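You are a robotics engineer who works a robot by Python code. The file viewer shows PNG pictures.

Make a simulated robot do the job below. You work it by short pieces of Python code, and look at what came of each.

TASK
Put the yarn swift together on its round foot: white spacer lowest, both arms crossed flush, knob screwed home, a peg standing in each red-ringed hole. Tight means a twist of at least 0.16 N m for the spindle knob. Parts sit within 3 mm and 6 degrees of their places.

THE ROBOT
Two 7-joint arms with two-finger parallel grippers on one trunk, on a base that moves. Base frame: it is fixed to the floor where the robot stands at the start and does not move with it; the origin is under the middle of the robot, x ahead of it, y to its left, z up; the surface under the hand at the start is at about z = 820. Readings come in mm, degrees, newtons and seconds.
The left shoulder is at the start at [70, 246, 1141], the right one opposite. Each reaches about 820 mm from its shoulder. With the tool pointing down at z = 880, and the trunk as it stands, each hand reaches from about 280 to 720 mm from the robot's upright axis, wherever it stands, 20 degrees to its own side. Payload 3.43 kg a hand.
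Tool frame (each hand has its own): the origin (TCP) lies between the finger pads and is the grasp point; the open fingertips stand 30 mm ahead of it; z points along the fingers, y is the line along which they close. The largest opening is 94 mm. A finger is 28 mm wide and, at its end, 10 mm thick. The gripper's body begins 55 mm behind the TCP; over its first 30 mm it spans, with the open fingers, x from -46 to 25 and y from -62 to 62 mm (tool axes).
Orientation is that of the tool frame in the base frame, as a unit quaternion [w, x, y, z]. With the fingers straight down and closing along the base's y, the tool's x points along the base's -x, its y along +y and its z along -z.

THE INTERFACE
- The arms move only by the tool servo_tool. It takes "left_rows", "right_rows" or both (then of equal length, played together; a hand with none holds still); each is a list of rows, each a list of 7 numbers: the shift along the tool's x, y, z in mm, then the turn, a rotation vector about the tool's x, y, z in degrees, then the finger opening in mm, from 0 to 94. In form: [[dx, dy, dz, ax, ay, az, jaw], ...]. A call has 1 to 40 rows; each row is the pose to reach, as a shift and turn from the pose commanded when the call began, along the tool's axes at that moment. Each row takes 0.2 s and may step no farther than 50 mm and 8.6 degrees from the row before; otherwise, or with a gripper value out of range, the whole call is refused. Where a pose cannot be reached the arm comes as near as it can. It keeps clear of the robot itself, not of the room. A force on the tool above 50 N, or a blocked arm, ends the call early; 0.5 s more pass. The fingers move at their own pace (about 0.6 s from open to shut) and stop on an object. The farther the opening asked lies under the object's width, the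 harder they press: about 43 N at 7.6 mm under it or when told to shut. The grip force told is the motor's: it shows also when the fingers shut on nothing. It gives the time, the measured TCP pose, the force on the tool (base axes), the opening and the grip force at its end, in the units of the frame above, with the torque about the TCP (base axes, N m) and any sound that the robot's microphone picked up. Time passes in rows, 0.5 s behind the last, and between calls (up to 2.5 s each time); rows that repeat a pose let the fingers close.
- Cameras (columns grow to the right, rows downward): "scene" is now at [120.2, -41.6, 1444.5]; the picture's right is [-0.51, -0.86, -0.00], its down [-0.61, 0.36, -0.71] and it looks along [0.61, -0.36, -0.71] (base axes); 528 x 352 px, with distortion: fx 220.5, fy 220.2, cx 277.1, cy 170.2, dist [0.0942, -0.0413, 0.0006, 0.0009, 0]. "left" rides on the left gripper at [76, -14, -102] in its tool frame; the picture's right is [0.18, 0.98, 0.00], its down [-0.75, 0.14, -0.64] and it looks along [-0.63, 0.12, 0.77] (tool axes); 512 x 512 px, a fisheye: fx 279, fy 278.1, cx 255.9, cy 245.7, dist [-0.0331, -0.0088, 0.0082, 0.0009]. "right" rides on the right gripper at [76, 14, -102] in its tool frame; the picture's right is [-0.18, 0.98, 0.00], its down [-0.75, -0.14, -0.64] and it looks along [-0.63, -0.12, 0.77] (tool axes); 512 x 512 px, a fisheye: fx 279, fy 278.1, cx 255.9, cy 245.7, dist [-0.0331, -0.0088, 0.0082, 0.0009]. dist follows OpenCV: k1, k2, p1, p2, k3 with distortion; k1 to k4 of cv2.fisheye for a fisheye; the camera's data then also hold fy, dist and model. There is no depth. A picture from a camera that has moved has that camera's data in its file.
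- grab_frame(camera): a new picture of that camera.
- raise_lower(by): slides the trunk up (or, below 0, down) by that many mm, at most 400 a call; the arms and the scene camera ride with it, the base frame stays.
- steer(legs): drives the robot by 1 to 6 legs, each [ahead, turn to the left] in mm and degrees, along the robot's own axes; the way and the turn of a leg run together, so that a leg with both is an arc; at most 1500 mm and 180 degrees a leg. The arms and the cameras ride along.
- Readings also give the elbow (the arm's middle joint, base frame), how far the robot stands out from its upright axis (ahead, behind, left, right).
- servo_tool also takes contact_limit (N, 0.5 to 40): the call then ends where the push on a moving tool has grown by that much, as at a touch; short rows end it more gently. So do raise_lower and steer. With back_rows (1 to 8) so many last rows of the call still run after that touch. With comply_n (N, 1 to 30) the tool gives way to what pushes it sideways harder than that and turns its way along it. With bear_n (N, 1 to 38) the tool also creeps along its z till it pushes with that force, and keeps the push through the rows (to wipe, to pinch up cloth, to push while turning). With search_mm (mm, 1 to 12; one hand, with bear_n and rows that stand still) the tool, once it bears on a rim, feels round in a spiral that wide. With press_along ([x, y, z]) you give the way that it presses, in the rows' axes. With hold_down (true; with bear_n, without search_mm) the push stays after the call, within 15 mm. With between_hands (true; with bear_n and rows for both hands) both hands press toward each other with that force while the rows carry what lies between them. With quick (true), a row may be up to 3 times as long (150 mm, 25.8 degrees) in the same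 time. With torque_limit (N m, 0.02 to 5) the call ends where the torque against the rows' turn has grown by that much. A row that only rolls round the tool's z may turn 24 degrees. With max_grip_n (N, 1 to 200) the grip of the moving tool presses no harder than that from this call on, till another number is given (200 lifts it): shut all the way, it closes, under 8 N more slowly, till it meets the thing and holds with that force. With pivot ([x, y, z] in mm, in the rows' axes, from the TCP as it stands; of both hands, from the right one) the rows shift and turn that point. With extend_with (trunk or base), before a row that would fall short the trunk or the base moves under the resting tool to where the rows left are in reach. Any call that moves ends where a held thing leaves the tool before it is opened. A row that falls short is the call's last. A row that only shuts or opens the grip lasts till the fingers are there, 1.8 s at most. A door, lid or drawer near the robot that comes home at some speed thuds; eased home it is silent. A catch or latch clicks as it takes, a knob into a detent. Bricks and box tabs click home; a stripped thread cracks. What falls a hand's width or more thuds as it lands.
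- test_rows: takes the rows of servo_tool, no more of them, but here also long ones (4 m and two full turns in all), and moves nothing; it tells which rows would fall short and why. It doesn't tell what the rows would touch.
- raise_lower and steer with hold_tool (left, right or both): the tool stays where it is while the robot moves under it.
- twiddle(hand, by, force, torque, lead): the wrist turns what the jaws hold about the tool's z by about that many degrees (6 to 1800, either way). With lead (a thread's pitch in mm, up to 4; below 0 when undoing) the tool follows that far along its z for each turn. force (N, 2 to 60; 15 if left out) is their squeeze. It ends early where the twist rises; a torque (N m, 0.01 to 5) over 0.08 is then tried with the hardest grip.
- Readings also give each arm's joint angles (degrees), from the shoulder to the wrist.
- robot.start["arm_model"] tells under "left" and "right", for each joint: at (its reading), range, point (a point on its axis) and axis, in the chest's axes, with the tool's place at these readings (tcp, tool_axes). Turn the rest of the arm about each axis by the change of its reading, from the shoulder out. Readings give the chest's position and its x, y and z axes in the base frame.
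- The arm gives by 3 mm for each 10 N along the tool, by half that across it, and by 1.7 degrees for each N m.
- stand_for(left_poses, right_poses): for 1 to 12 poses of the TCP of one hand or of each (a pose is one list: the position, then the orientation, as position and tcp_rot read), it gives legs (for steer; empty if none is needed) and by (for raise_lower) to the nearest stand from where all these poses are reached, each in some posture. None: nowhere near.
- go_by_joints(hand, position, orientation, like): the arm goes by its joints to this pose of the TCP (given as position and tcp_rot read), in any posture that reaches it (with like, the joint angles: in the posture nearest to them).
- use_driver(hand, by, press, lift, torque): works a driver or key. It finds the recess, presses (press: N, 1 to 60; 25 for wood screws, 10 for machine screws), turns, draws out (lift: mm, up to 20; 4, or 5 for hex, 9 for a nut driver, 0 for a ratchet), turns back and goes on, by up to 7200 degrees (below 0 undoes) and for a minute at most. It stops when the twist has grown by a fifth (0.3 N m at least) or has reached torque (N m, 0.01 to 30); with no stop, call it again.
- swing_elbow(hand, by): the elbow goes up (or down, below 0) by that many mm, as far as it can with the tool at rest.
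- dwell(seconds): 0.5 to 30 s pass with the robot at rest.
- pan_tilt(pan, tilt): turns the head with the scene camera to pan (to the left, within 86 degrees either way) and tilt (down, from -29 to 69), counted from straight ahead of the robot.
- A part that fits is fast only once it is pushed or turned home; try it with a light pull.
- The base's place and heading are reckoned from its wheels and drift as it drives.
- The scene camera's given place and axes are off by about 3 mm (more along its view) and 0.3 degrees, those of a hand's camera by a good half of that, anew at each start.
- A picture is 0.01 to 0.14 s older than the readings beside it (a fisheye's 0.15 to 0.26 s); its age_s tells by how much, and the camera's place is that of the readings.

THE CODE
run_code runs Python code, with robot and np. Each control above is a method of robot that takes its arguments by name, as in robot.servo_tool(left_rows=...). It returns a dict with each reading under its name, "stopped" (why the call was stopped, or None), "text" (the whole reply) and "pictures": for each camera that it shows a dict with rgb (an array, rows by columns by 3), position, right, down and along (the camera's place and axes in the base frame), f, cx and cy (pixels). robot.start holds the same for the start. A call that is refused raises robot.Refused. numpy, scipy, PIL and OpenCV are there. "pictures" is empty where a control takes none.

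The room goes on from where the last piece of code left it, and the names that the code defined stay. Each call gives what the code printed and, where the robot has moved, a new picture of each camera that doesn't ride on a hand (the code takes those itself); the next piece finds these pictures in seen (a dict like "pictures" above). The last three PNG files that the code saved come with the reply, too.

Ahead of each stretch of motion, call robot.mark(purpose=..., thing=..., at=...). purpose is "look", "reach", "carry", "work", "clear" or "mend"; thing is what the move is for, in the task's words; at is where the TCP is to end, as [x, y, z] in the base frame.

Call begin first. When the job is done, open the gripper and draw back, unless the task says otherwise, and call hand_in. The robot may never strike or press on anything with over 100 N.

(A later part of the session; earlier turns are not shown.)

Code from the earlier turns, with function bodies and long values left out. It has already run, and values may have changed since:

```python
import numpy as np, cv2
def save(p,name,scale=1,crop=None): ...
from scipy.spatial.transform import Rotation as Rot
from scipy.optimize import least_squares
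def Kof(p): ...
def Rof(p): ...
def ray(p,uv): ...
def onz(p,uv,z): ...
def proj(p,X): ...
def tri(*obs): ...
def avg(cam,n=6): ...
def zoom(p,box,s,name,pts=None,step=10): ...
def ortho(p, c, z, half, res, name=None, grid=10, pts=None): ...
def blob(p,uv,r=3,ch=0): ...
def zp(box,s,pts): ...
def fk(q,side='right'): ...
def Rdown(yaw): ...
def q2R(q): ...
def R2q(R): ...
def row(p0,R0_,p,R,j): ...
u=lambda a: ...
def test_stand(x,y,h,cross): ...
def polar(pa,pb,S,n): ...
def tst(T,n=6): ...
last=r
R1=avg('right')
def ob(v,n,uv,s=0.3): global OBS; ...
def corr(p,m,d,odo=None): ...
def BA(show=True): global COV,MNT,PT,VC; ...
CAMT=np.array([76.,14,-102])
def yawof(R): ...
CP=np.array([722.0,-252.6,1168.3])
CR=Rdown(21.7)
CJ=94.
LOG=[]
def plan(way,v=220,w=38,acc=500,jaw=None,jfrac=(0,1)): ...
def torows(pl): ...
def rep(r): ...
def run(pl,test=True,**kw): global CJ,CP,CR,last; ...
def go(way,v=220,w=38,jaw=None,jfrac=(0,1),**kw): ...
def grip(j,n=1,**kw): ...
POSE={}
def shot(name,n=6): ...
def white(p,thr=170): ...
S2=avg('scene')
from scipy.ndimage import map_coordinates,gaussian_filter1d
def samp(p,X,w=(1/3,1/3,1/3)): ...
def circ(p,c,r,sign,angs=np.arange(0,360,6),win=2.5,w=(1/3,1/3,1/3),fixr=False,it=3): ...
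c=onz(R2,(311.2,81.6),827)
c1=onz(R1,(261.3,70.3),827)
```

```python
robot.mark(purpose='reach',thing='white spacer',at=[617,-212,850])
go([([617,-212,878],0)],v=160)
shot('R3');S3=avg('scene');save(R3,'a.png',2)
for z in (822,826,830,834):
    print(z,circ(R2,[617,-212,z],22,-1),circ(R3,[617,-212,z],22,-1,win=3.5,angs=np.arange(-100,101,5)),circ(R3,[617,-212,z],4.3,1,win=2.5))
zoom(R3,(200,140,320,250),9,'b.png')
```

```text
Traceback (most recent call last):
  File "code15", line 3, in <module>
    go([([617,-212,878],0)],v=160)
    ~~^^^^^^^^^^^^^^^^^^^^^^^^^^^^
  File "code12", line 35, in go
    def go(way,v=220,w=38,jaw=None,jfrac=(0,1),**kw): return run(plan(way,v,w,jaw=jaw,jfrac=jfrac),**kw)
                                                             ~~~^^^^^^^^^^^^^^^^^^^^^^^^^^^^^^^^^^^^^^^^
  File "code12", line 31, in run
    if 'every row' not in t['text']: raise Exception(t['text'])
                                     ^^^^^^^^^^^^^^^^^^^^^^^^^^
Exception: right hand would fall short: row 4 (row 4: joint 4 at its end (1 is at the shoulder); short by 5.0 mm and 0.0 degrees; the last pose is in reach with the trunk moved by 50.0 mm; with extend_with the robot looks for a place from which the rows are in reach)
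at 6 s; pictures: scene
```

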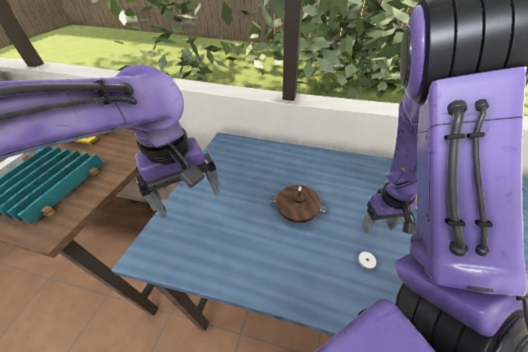

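```python
robot.mark(purpose='reach',thing='white spacer',at=[617,-212,850])
last=robot.raise_lower(by=50,hold_tool='right');rep(last)
p=robot.grab_frame(camera='right')['pictures']['right'];print(CR.T@(p['position']-CP),white(p,160))
go([([617,-212,876],0)],v=160)
shot('R3');S3=avg('scene');save(R3,'a.png',2)
for z in (822,826,830,834):
    print(z,circ(R2,[617,-212,z],22,-1),circ(R3,[617,-212,z],22,-1,win=3.5,angs=np.arange(-100,101,5)),circ(R3,[617,-212,z],4.3,1,win=2.5))
zoom(R3,(200,140,320,250),9,'b.png')
```

```text
t 8.0 stop None | cmd [ 672. -254.  890.] -0.0 read-cmd [ 2.8 -1.1 -0.4] rot [0.11, -0.11, 0.23] | F [-0.4, 0.0, 0.2] M [-0.01, -0.01, 0.0] open 63.7 0.0 | q [143.1, 18.1, -42.9, 129.0, 53.3, -20.7, -64.3] chest z 1189.5
[  76.5   13.5 -101.9] [(np.int32(3889), array([330.4,  46.9])), (np.int32(2535), array([487.3, 397.6])), (np.int32(2395), array([ 30.3, 410.8]))]
t 9.4 stop None | cmd [ 617. -212.  876.] -0.0 read-cmd [ 2.2 -2.3 -0.3] rot [0.11, -0.11, 0.23] | F [-1.2, 1.2, -0.3] M [-0.02, -0.02, 0.01] open 63.7 0.0 | q [151.0, 25.5, -39.5, 141.0, 50.5, -1.8, -73.9] chest z 1189.5
    {"right joints allow a turn about the tool's z of": [270.0, -310.0]}
R3 cam in cmd tool [  75.3   13.  -103.8]
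822 (array([ 617.47, -211.29,  822.  ]), np.float64(23.2), 0.11) (array([ 618.43, -212.49,  822.  ]), np.float64(21.46), 1.28) (array([ 616.44, -211.74,  822.  ]), np.float64(4.18), 1.0)
826 (array([ 616.96, -211.99,  826.  ]), np.float64(22.65), 0.11) (array([ 615.45, -211.55,  826.  ]), np.float64(21.89), 1.4) (array([ 616.8 , -213.57,  826.  ]), np.float64(3.15), 0.88)
830 (array([ 616.45, -212.69,  830.  ]), np.float64(22.11), 0.1) (array([ 611.78, -211.03,  830.  ]), np.float64(22.94), 1.34) (array([ 615.44, -212.77,  830.  ]), np.float64(3.05), 0.82)
834 (array([ 615.94, -213.39,  834.  ]), np.float64(21.56), 0.1) (array([ 609.26, -212.5 ,  834.  ]), np.float64(25.01), 1.57) (array([ 615.91, -209.81,  834.  ]), np.float64(3.57), 0.99)
at 9 s; pictures: scene, a.png, b.png
```

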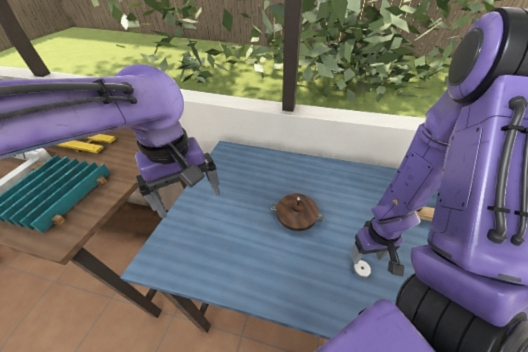

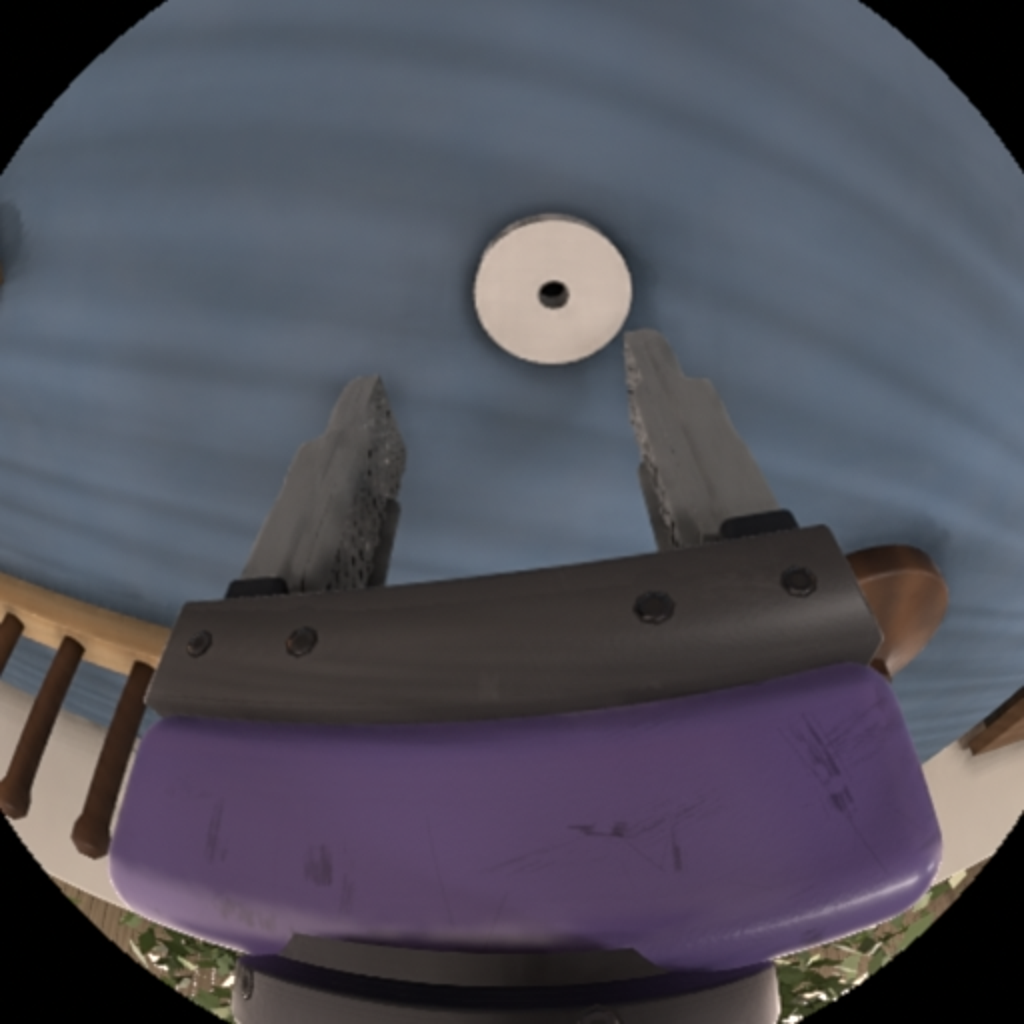

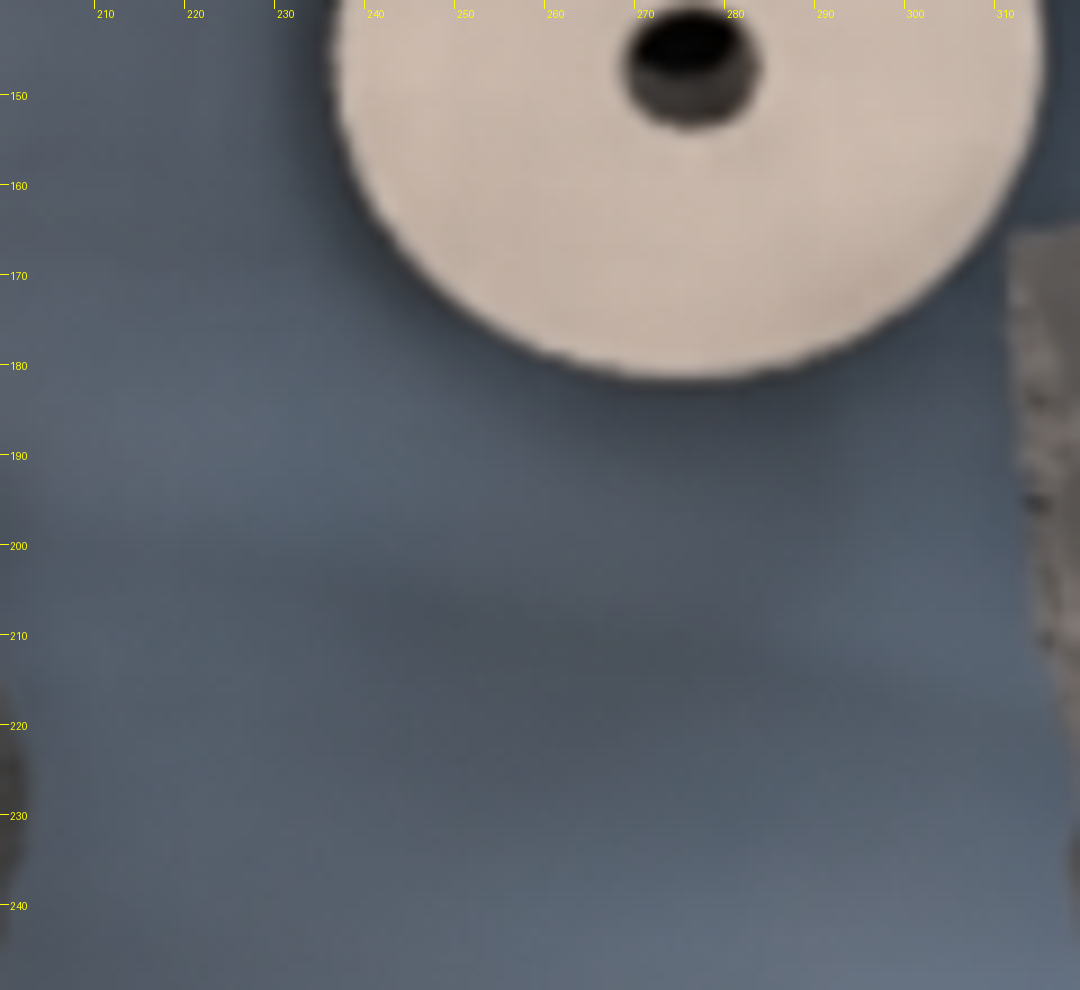

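```python
R2b=p
for z in (822,826,830,834):
    c=onz(R3,(276.3,147),z)
    print(z,circ(R2b,onz(R2b,(331,47),z),22,-1),circ(R3,c,22,-1,win=2),circ(R3,c,4.3,1,win=1.5))
c=onz(R3,(276.3,147),829)
print(tri((S3,blob(S3,(362,268.5),3)),(R3,(276.3,147))),tri((S2,blob(S2,(367,259),3)),(R2,(311.2,81.6))))
for way in ([([610,-199,866],0),([c[0],c[1],850],0)],[([610,-199,866],0),([c[0],c[1],850],0),([620,-200,875],0),([720,-170,960],0)]):
    print(robot.test_rows(right_rows=torows(plan(way,v=60)))['text'])
zoom(R3,(225,95,325,195),10,'b.png')
# finger tips in the tool frame, from the nominal camera
def toolcam(p,R,pos=CAMT):
    q=dict(p);q['position']=np.array(pos,float);q['right'],q['down'],q['along']=R;return q
al=np.array([-76,-14,92.3]);al/=np.linalg.norm(al);rt=np.array([-14,76,0.]);rt/=np.linalg.norm(rt);RC=np.array([rt,np.cross(al,rt),al]);print(RC.round(4).tolist(),(Rof(R3)@CR).round(4).tolist())
T3=toolcam(R3,RC)
zoom(R3,(130,140,390,290),5,'a.png',pts=proj(T3,[[x,y,z] for x in(-14,0,14) for y in (-31.9,31.9) for z in (30,15,0,-15,-30)]))
```

```text
822 (array([ 595.15, -195.07,  822.  ]), np.float64(23.29), 0.1) (array([ 599.58, -196.85,  822.  ]), np.float64(23.47), 0.13) (array([ 599.7 , -196.82,  822.  ]), np.float64(4.46), 0.07)
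826 (array([ 595.15, -196.14,  826.  ]), np.float64(22.74), 0.1) (array([ 598.1, -196.9,  826. ]), np.float64(22.88), 0.13) (array([ 598.23, -196.88,  826.  ]), np.float64(4.35), 0.07)
830 (array([ 595.16, -197.21,  830.  ]), np.float64(22.19), 0.1) (array([ 596.63, -196.96,  830.  ]), np.float64(22.29), 0.13) (array([ 596.76, -196.93,  830.  ]), np.float64(4.23), 0.07)
834 (array([ 595.17, -198.28,  834.  ]), np.float64(21.65), 0.09) (array([ 595.16, -197.01,  834.  ]), np.float64(21.7), 0.13) (array([ 595.29, -196.99,  834.  ]), np.float64(4.12), 0.07)
(array([ 602.09, -196.75,  814.1 ]), [0.4, 0.4]) (array([ 616.81, -207.94,  793.22]), [4.3, 4.3])
every row is in reach
every row is in reach
[[-0.1812, 0.9835, 0.0], [-0.7541, -0.1389, -0.642], [-0.6313, -0.1163, 0.7667]] [[-0.1814, 0.9834, -0.0032], [-0.7511, -0.1407, -0.6451], [-0.6348, -0.1146, 0.7641]]
at 9 s; pictures: scene, b.png, a.png
```

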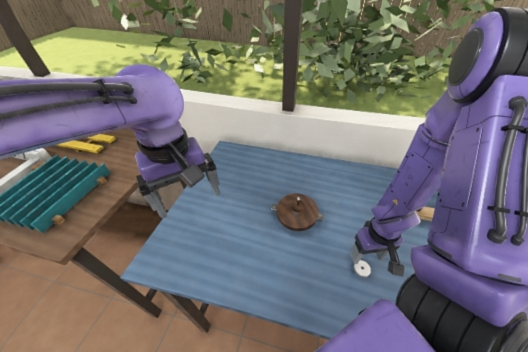

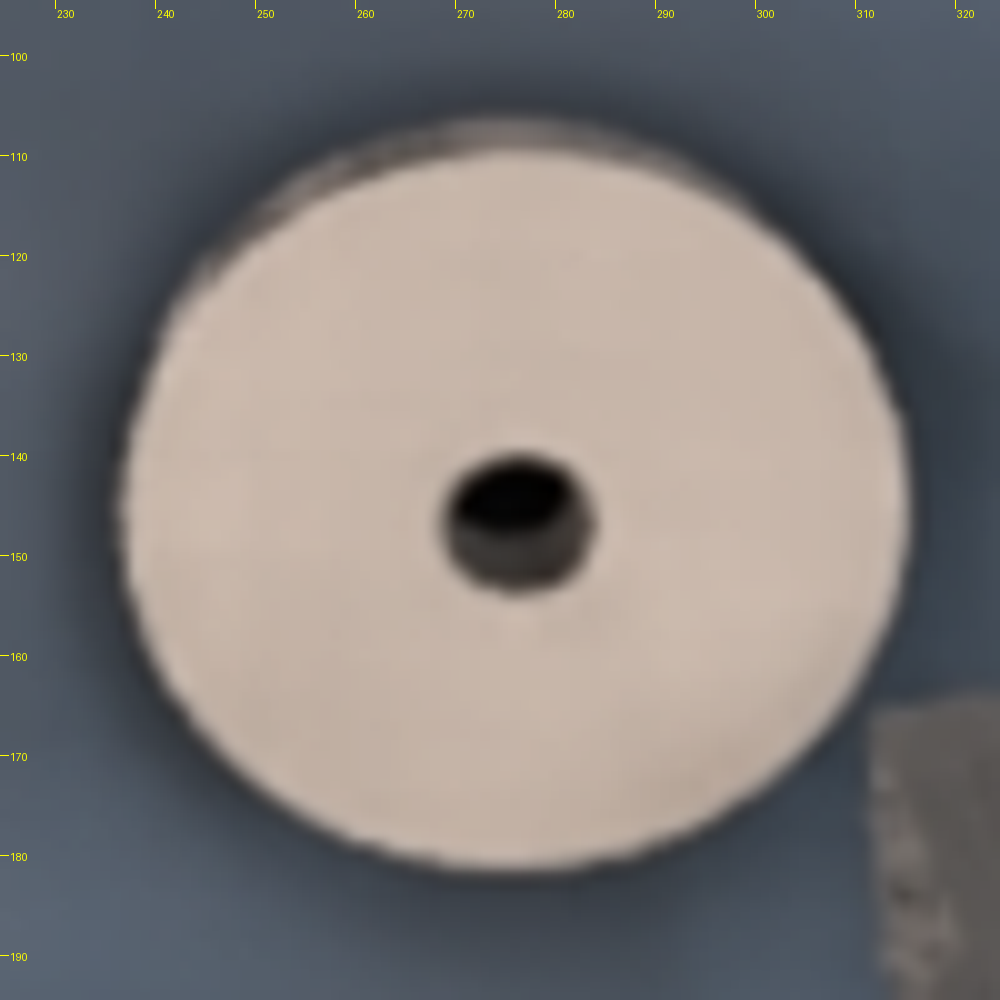

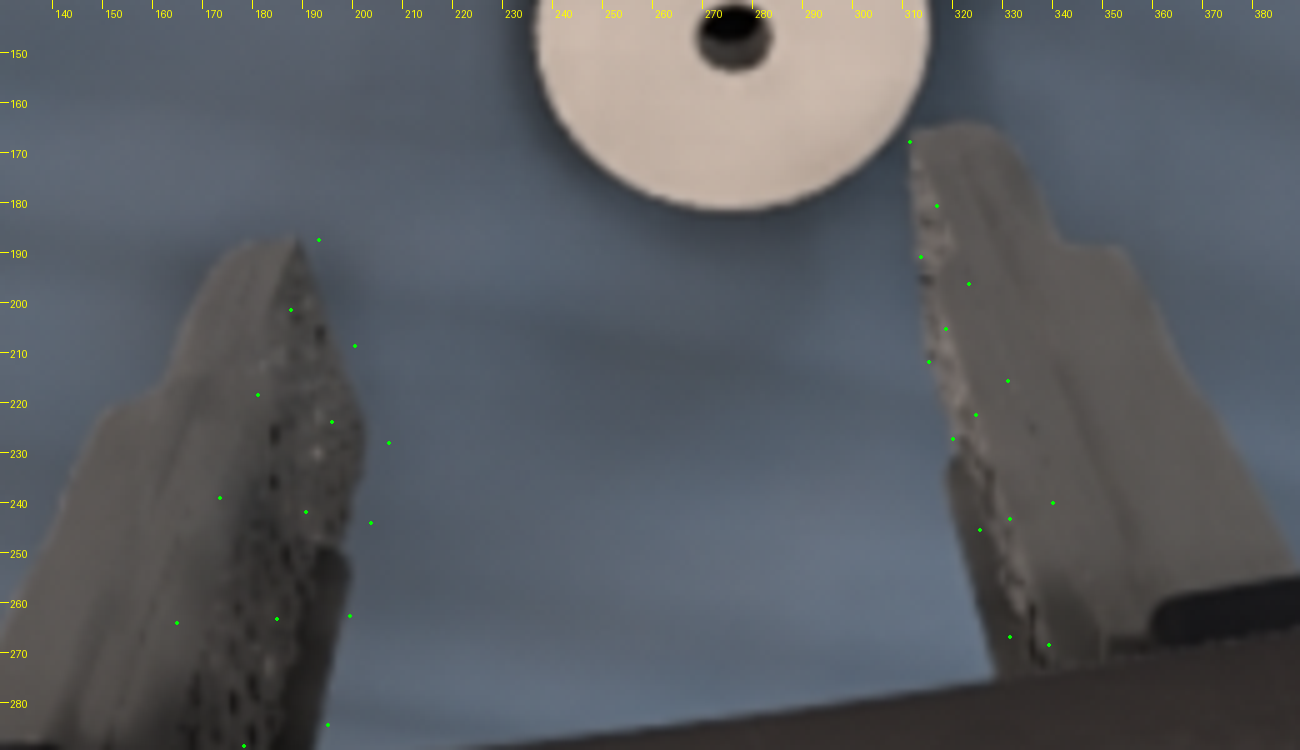

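```python
robot.mark(purpose='reach',thing='white spacer',at=[597,-195,852])
r=go([([609,-198,866],0),([597,-195,852],0)],v=40,contact_limit=5)
shot('R4');save(R4,'a.png',2)
T4=toolcam(R4,RC)
print(white(R4,160))
c=onz(T4,white(R4,160)[0][1],22);print(circ(T4,c,22,-1,angs=np.r_[-60:61:5,120:241:5]))
zoom(R4,(170,150,350,280),7,'b.png')
```

```text
t 11.5 stop None | cmd [ 597. -195.  852.] -0.0 read-cmd [ 1.6 -2.1 -0.4] rot [0.23, -0.11, 0.23] | F [0.3, -0.3, -0.1] M [0.01, 0.02, -0.02] open 63.7 0.1 | q [151.8, 36.5, -37.2, 142.7, 43.1, 11.8, -76.9] chest z 1189.5
    {"right joints allow a turn about the tool's z of": [280.0, -230.0]}
R4 cam in cmd tool [  76.    12.6 -103. ]
[]
Traceback (most recent call last):
  File "code18", line 7, in <module>
    c=onz(T4,white(R4,160)[0][1],22);print(circ(T4,c,22,-1,angs=np.r_[-60:61:5,120:241:5]))
             ~~~~~~~~~~~~~^^^
IndexError: list index out of range
at 12 s; pictures: scene, a.png
```

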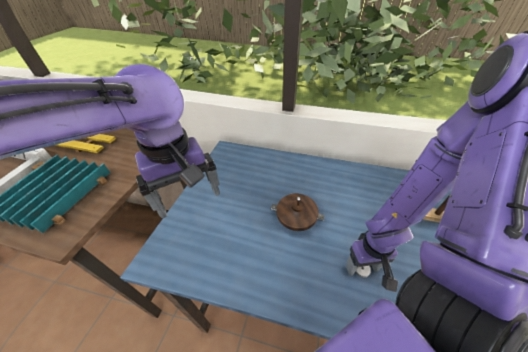

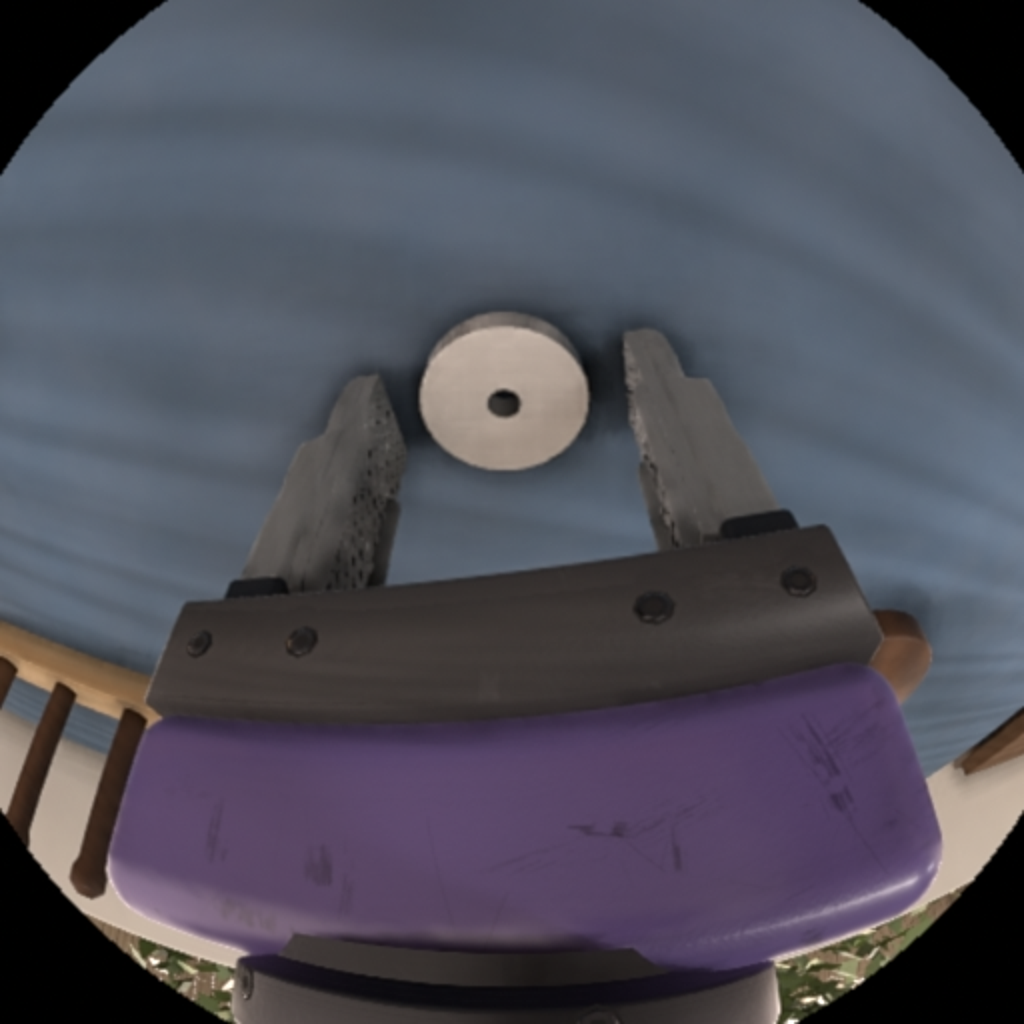

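```python
def cmdcam(name,off=np.zeros(3)):
    p=globals()[name];cp,cr,_=POSE[name];return toolcam(p,RC@cr.T,cp+off+cr@CAMT)
POSE['R2b']=POSE['R2']
for z in (826,828,830,832):
    print(z,[circ(cmdcam(n),onz(cmdcam(n),uv,z),22,-1,win=1.5) for n,uv in(('R2b',(331,47)),('R3',(276.3,147)),('R4',(252,201.5)))])
r=grip(0)
shot('R5');T5=toolcam(R5,RC)
zoom(R5,(170,140,350,280),7,'b.png')
for z in (20,22,24): print(circ(T5,onz(T5,(252,201.5),z),22,-1,win=1.5),circ(T5,onz(T5,(252,201.5),z),4.2,1,win=1.5))
```

```text
826 [(array([ 595.23, -196.14,  826.  ]), np.float64(22.73), 0.1), (array([ 595.97, -196.29,  826.  ]), np.float64(22.54), 0.13), (array([ 595.61, -197.11,  826.  ]), np.float64(22.56), 0.13)]
828 [(array([ 595.24, -196.67,  828.  ]), np.float64(22.45), 0.09), (array([ 595.24, -196.31,  828.  ]), np.float64(22.24), 0.13), (array([ 594.44, -196.86,  828.  ]), np.float64(22.21), 0.13)]
830 [(array([ 595.25, -197.2 ,  830.  ]), np.float64(22.18), 0.09), (array([ 594.52, -196.33,  830.  ]), np.float64(21.95), 0.13), (array([ 593.27, -196.61,  830.  ]), np.float64(21.86), 0.13)]
832 [(array([ 595.26, -197.73,  832.  ]), np.float64(21.91), 0.09), (array([ 593.79, -196.36,  832.  ]), np.float64(21.65), 0.13), (array([ 592.11, -196.36,  832.  ]), np.float64(21.5), 0.13)]
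t 12.5 stop None | cmd [ 597. -195.  852.] -0.0 read-cmd [ 1.8 -2.2 -0.6] rot [0.23, -0.11, 0.23] | F [0.5, 0.7, 0.5] M [0.04, 0.02, 0.01] open 42.9 43.0 | q [151.7, 36.5, -37.2, 142.6, 43.1, 11.7, -76.9] chest z 1189.5
    {'left_mean force': [-0.34, 0.17, -0.06], 'right_mean force': [-0.06, 0.16, 0.07], "right joints allow a turn about the tool's z of": [280.0, -230.0]}
R5 cam in cmd tool [  75.7   12.5 -102.7]
(array([ 3.25, -0.77, 20.  ]), np.float64(21.67), 0.21) (array([ 3.2, -0.8, 20. ]), np.float64(4.16), 0.06)
(array([ 2.06, -1.02, 22.  ]), np.float64(22.03), 0.21) (array([ 2.01, -1.04, 22.  ]), np.float64(4.23), 0.06)
(array([ 0.87, -1.26, 24.  ]), np.float64(22.38), 0.22) (array([ 0.81, -1.28, 24.  ]), np.float64(4.3), 0.06)
at 13 s; pictures: scene, b.png
```

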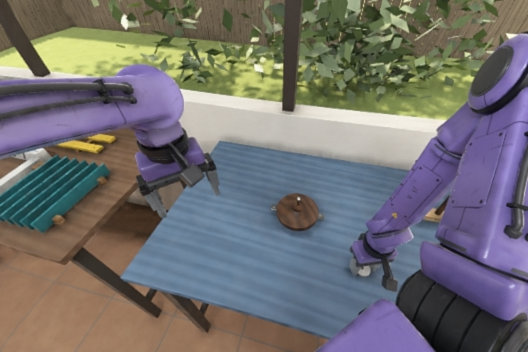

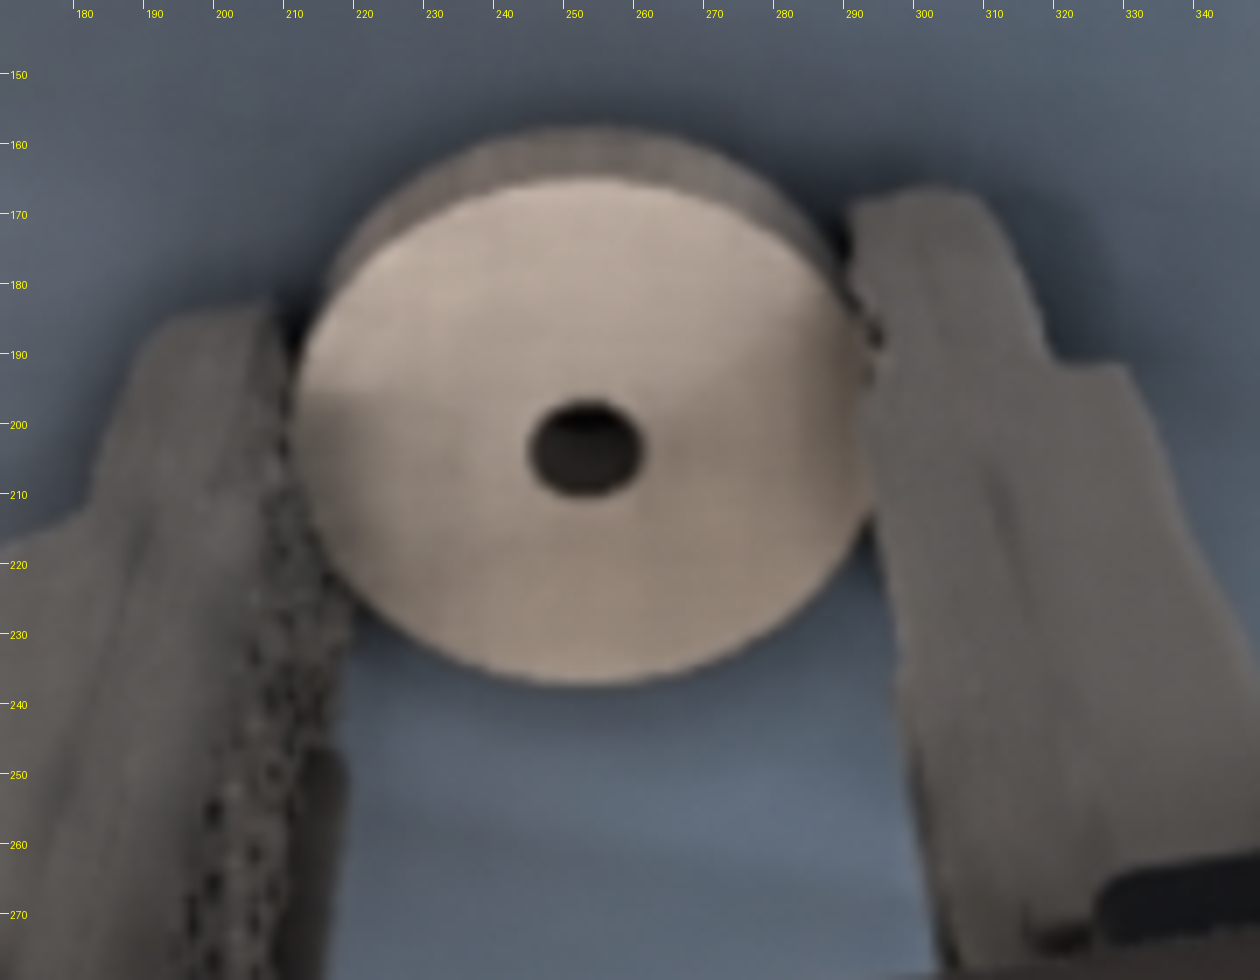

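```python
robot.mark(purpose='carry',thing='white spacer',at=[818,-56,895])
go([([600,-195,860],0),([640,-185,890],0),([818,-56,1005],0)],v=170)
shot('R6');S6=avg('scene');L6=avg('left')
save(R6,'a.png',2);zoom(R6,(190,80,350,250),6,'b.png');save(L6,'c.png',2)
T6=toolcam(R6,RC)
for z in (22,): print(circ(T6,onz(T6,(252,201.5),z),22,-1,win=1.5),circ(T6,onz(T6,(252,201.5),z),4.2,1,win=1.5))
```

```text
t 15.2 stop None | cmd [ 818.  -56. 1005.] -0.0 read-cmd [ 2.2 -2.6  0.2] rot [0.0, -0.11, 0.11] | F [0.6, 0.0, -0.6] M [-0.04, 0.0, 0.03] open 42.4 43.1 | q [143.7, -11.5, -24.4, 107.0, 46.9, -54.7, -1.6] chest z 1190.0
    {"right joints allow a turn about the tool's z of": [40.0, -250.0]}
R6 cam in cmd tool [  76.9   12.6 -103.2]
(array([ 2.06, -0.99, 22.  ]), np.float64(22.07), 0.47) (array([ 2.06, -1.02, 22.  ]), np.float64(4.34), 0.08)
at 15 s; pictures: scene, a.png, b.png, c.png
```

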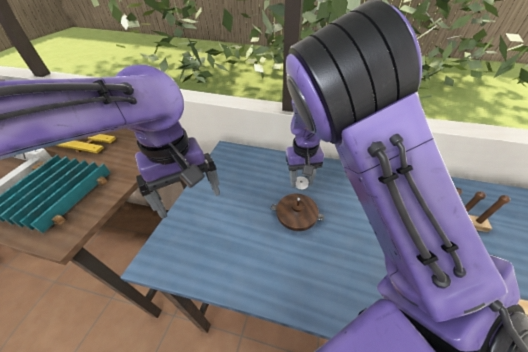

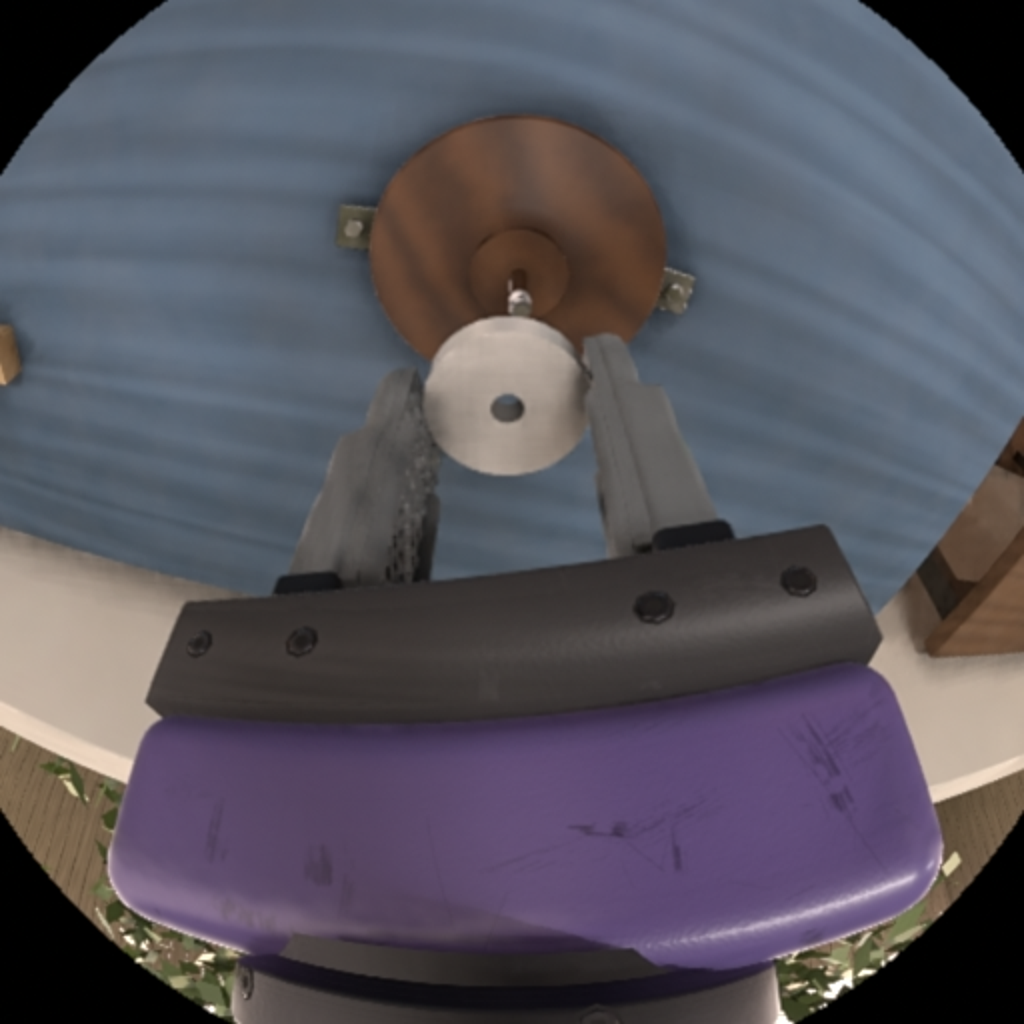

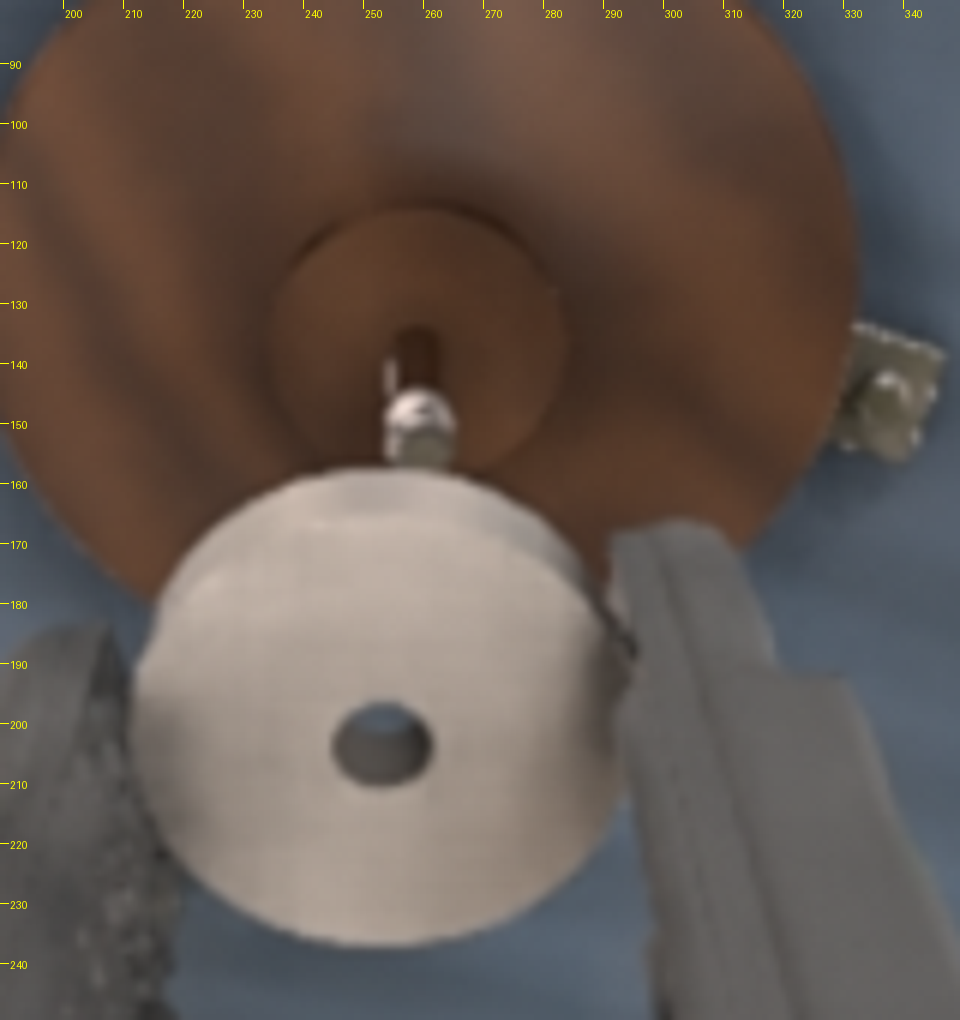

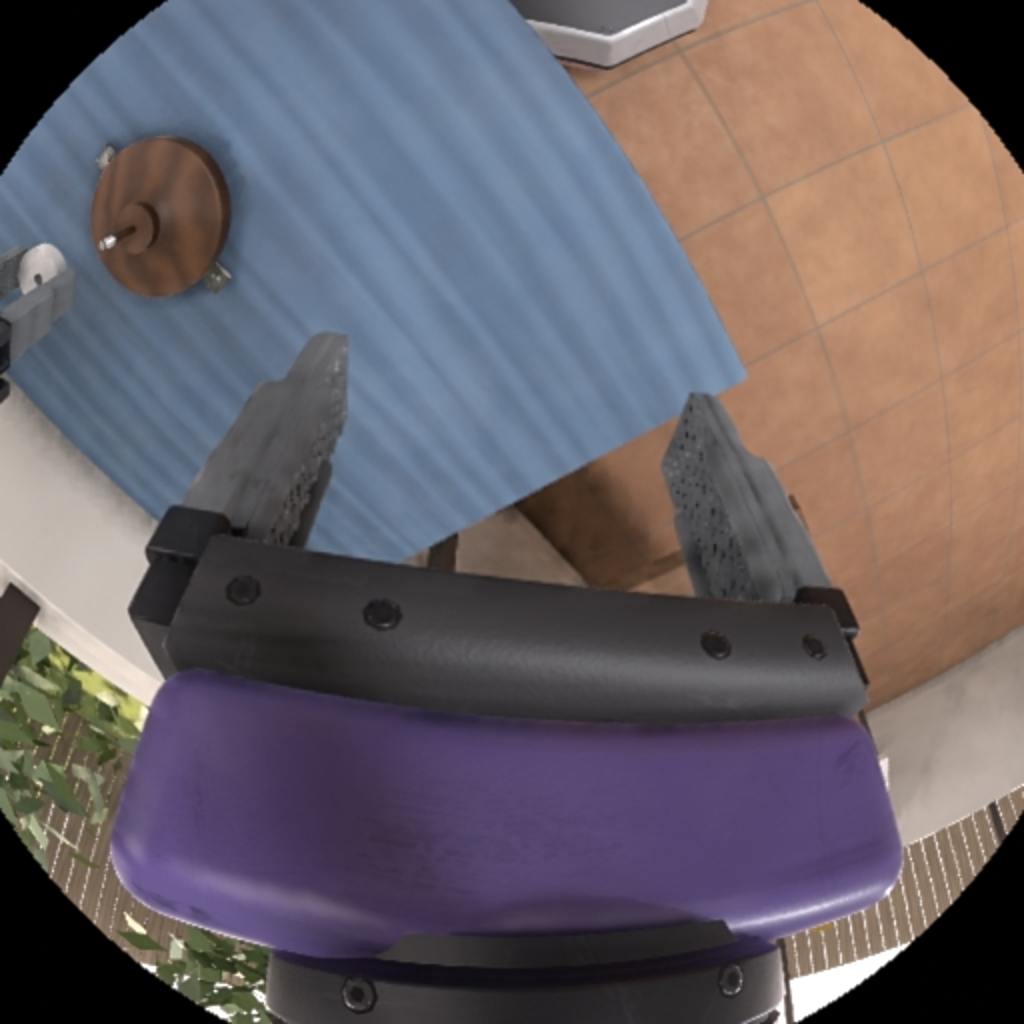

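```python
DR=Rot.from_rotvec(np.radians([0.12,-0.13,0.2])).as_matrix()
for n in ('R2','R2b','R3','R4','R5','R6'):
    p=globals()[n];print(n,np.degrees(Rot.from_matrix(Rof(p).T@RC@POSE[n][1].T).as_rotvec()))
def cmdcam(name,off=np.zeros(3)):
    p=globals()[name];cp,cr,_=POSE[name];return toolcam(p,RC@cr.T,cp+off+cr@CAMT)
C2,C6=cmdcam('R2'),cmdcam('R6')
print('base',tri((C2,(471.3,302)),(C6,(259,137.5))),'tip',tri((C2,(486.5,335)),(C6,(260.3,156))),'tab',tri((C2,(406,258)),(C6,(176.5,114))))
wb=(1,0,-1)
for z in (838,841,844,847):
    print(z,circ(C6,[819,-56,z],70,-1,angs=np.r_[60:125:4,235:300:4],w=wb,win=4),circ(C6,[819,-56,z],70,-1,angs=np.r_[60:300:4],w=wb,win=4))
def ring(c,r,z,n=40): return np.array([[c[0],c[1],z]+r*u(a) for a in np.linspace(0,360,n,endpoint=False)])
zoom(R6,(225,105,295,170),14,'a.png')
zoom(R2,(445,275,500,345),14,'b.png')
zoom(S6,(280,165,320,220),18,'c.png')
```

```text
R2 [ 0.14 -0.05 -0.01]
R2b [ 0.17 -0.15 -0.01]
R3 [ 0.14 -0.26 -0.02]
R4 [ 0.14 -0.18  0.04]
R5 [ 0.19 -0.16  0.05]
R6 [ 0.07 -0.17 -0.19]
base (array([818.17, -53.15, 863.11]), [0.1, 0.1]) tip (array([820.24, -52.92, 905.21]), [0.1, 0.1]) tab (array([ 782.57, -131.47,  819.97]), [4.2, 4.2])
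838 (array([817.52, -56.88, 838.  ]), np.float64(70.45), 1.5) (array([813.66, -56.68, 838.  ]), np.float64(69.85), 1.69)
841 (array([816.26, -52.86, 841.  ]), np.float64(73.31), 0.13) (array([816.21, -52.83, 841.  ]), np.float64(73.31), 0.13)
844 (array([815.41, -52.74, 844.  ]), np.float64(72.49), 0.13) (array([815.39, -52.72, 844.  ]), np.float64(72.49), 0.12)
847 (array([814.57, -52.63, 847.  ]), np.float64(71.67), 0.13) (array([814.55, -52.59, 847.  ]), np.float64(71.66), 0.12)
at 15 s; pictures: a.png, b.png, c.png
```

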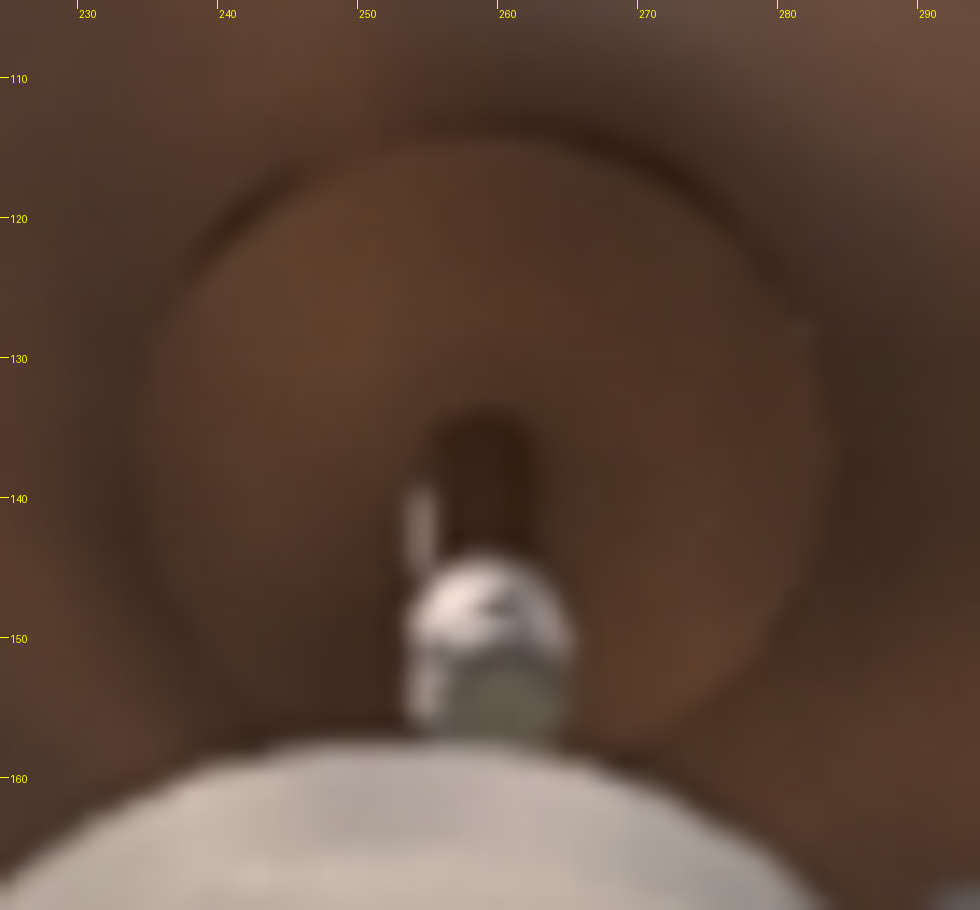

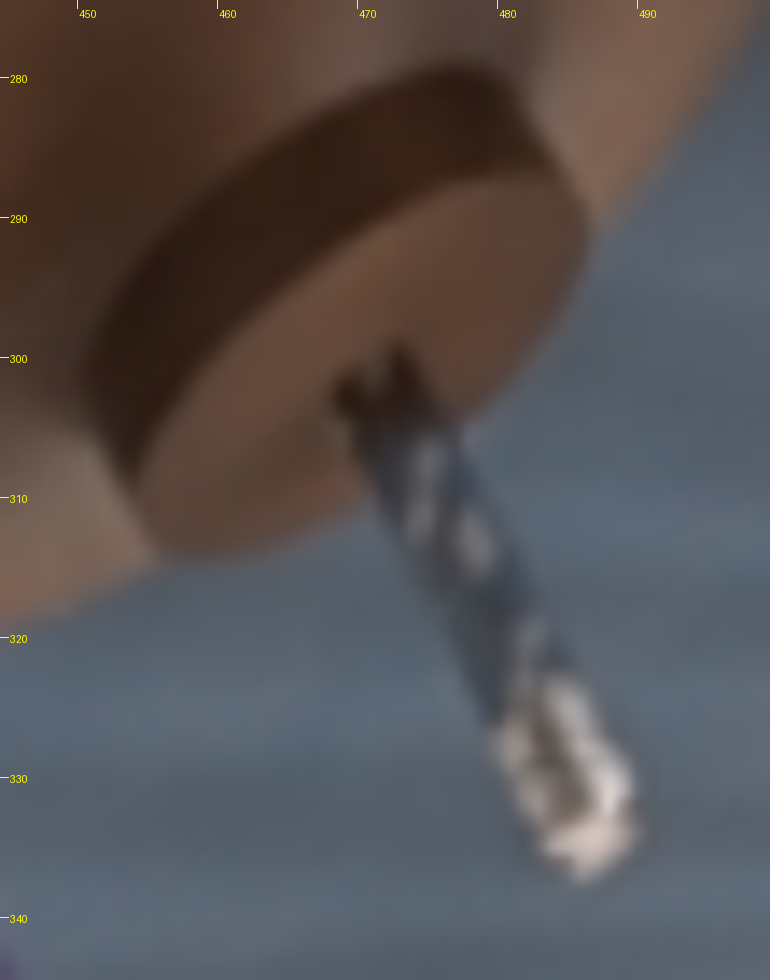

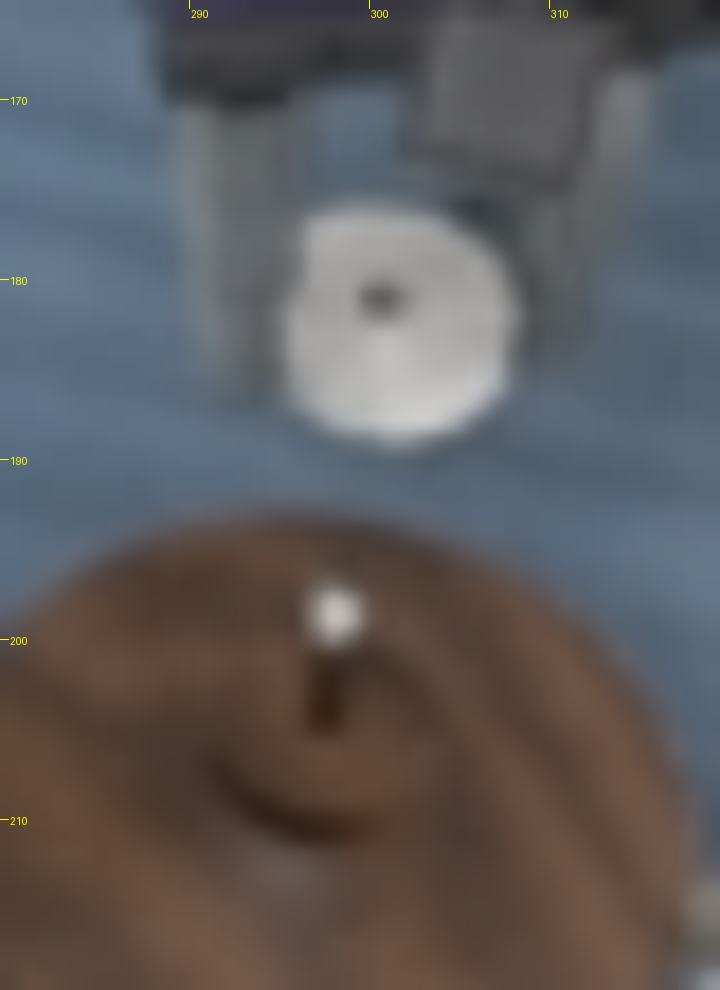

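```python
print(circ(C6,[818,-53,835],75,-1,angs=np.r_[60:300:4],w=wb,win=3))
print('R2 top',circ(C2,[818,-53,835],75,-1,angs=np.r_[10:22:2,70:130:4],w=wb,win=4,fixr=True))
for z in (817,819,821):print('R2 bottom',circ(C2,[818,-53,z],75,1,angs=np.r_[150:235:4],w=(0,0,1),win=4,fixr=True))
print(tri((C2,(483,326)),(C6,(259.5,149.8))),[onz(C6,(259.5,155.3),z) for z in (905,907)])
c=(818.3,-53.1)
M=np.r_[ring(c,75,835,60),ring(c,75,819,60),ring(c,22,863),ring(c,4,863,12),ring(c,4,892,12),ring(c,4,906,12)]
zoom(R6,(225,105,295,170),14,'a.png',pts=proj(C6,M))
zoom(R2,(390,210,512,350),8,'b.png',pts=proj(C2,M))
# spacer thickness / tilt in the hand
for z in (31,32,33,34): print(circ(T6,[2,-1,z],22,-1,angs=np.r_[-50:51:5],fixr=True,win=2))
```

```text
(array([817.9 , -53.07, 835.  ]), np.float64(74.96), 0.12)
R2 top (array([817.05, -55.4 , 835.  ]), 75, 0.23)
R2 bottom (array([817.38, -53.62, 817.  ]), 75, 0.12)
R2 bottom (array([815.75, -55.54, 819.  ]), 75, 0.12)
R2 bottom (array([814.1 , -57.45, 821.  ]), 75, 0.18)
(array([818.82, -53.17, 894.7 ]), [0.1, 0.1]) [array([819.73, -53.52, 905.  ]), array([818.96, -53.4 , 907.  ])]
(array([ 2.5 , -0.91, 31.  ]), 22, 0.05)
(array([ 2.13, -1.02, 32.  ]), 22, 0.05)
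(array([ 1.77, -1.13, 33.  ]), 22, 0.06)
(array([ 1.4 , -1.24, 34.  ]), 22, 0.08)
at 15 s; pictures: a.png, b.png
```

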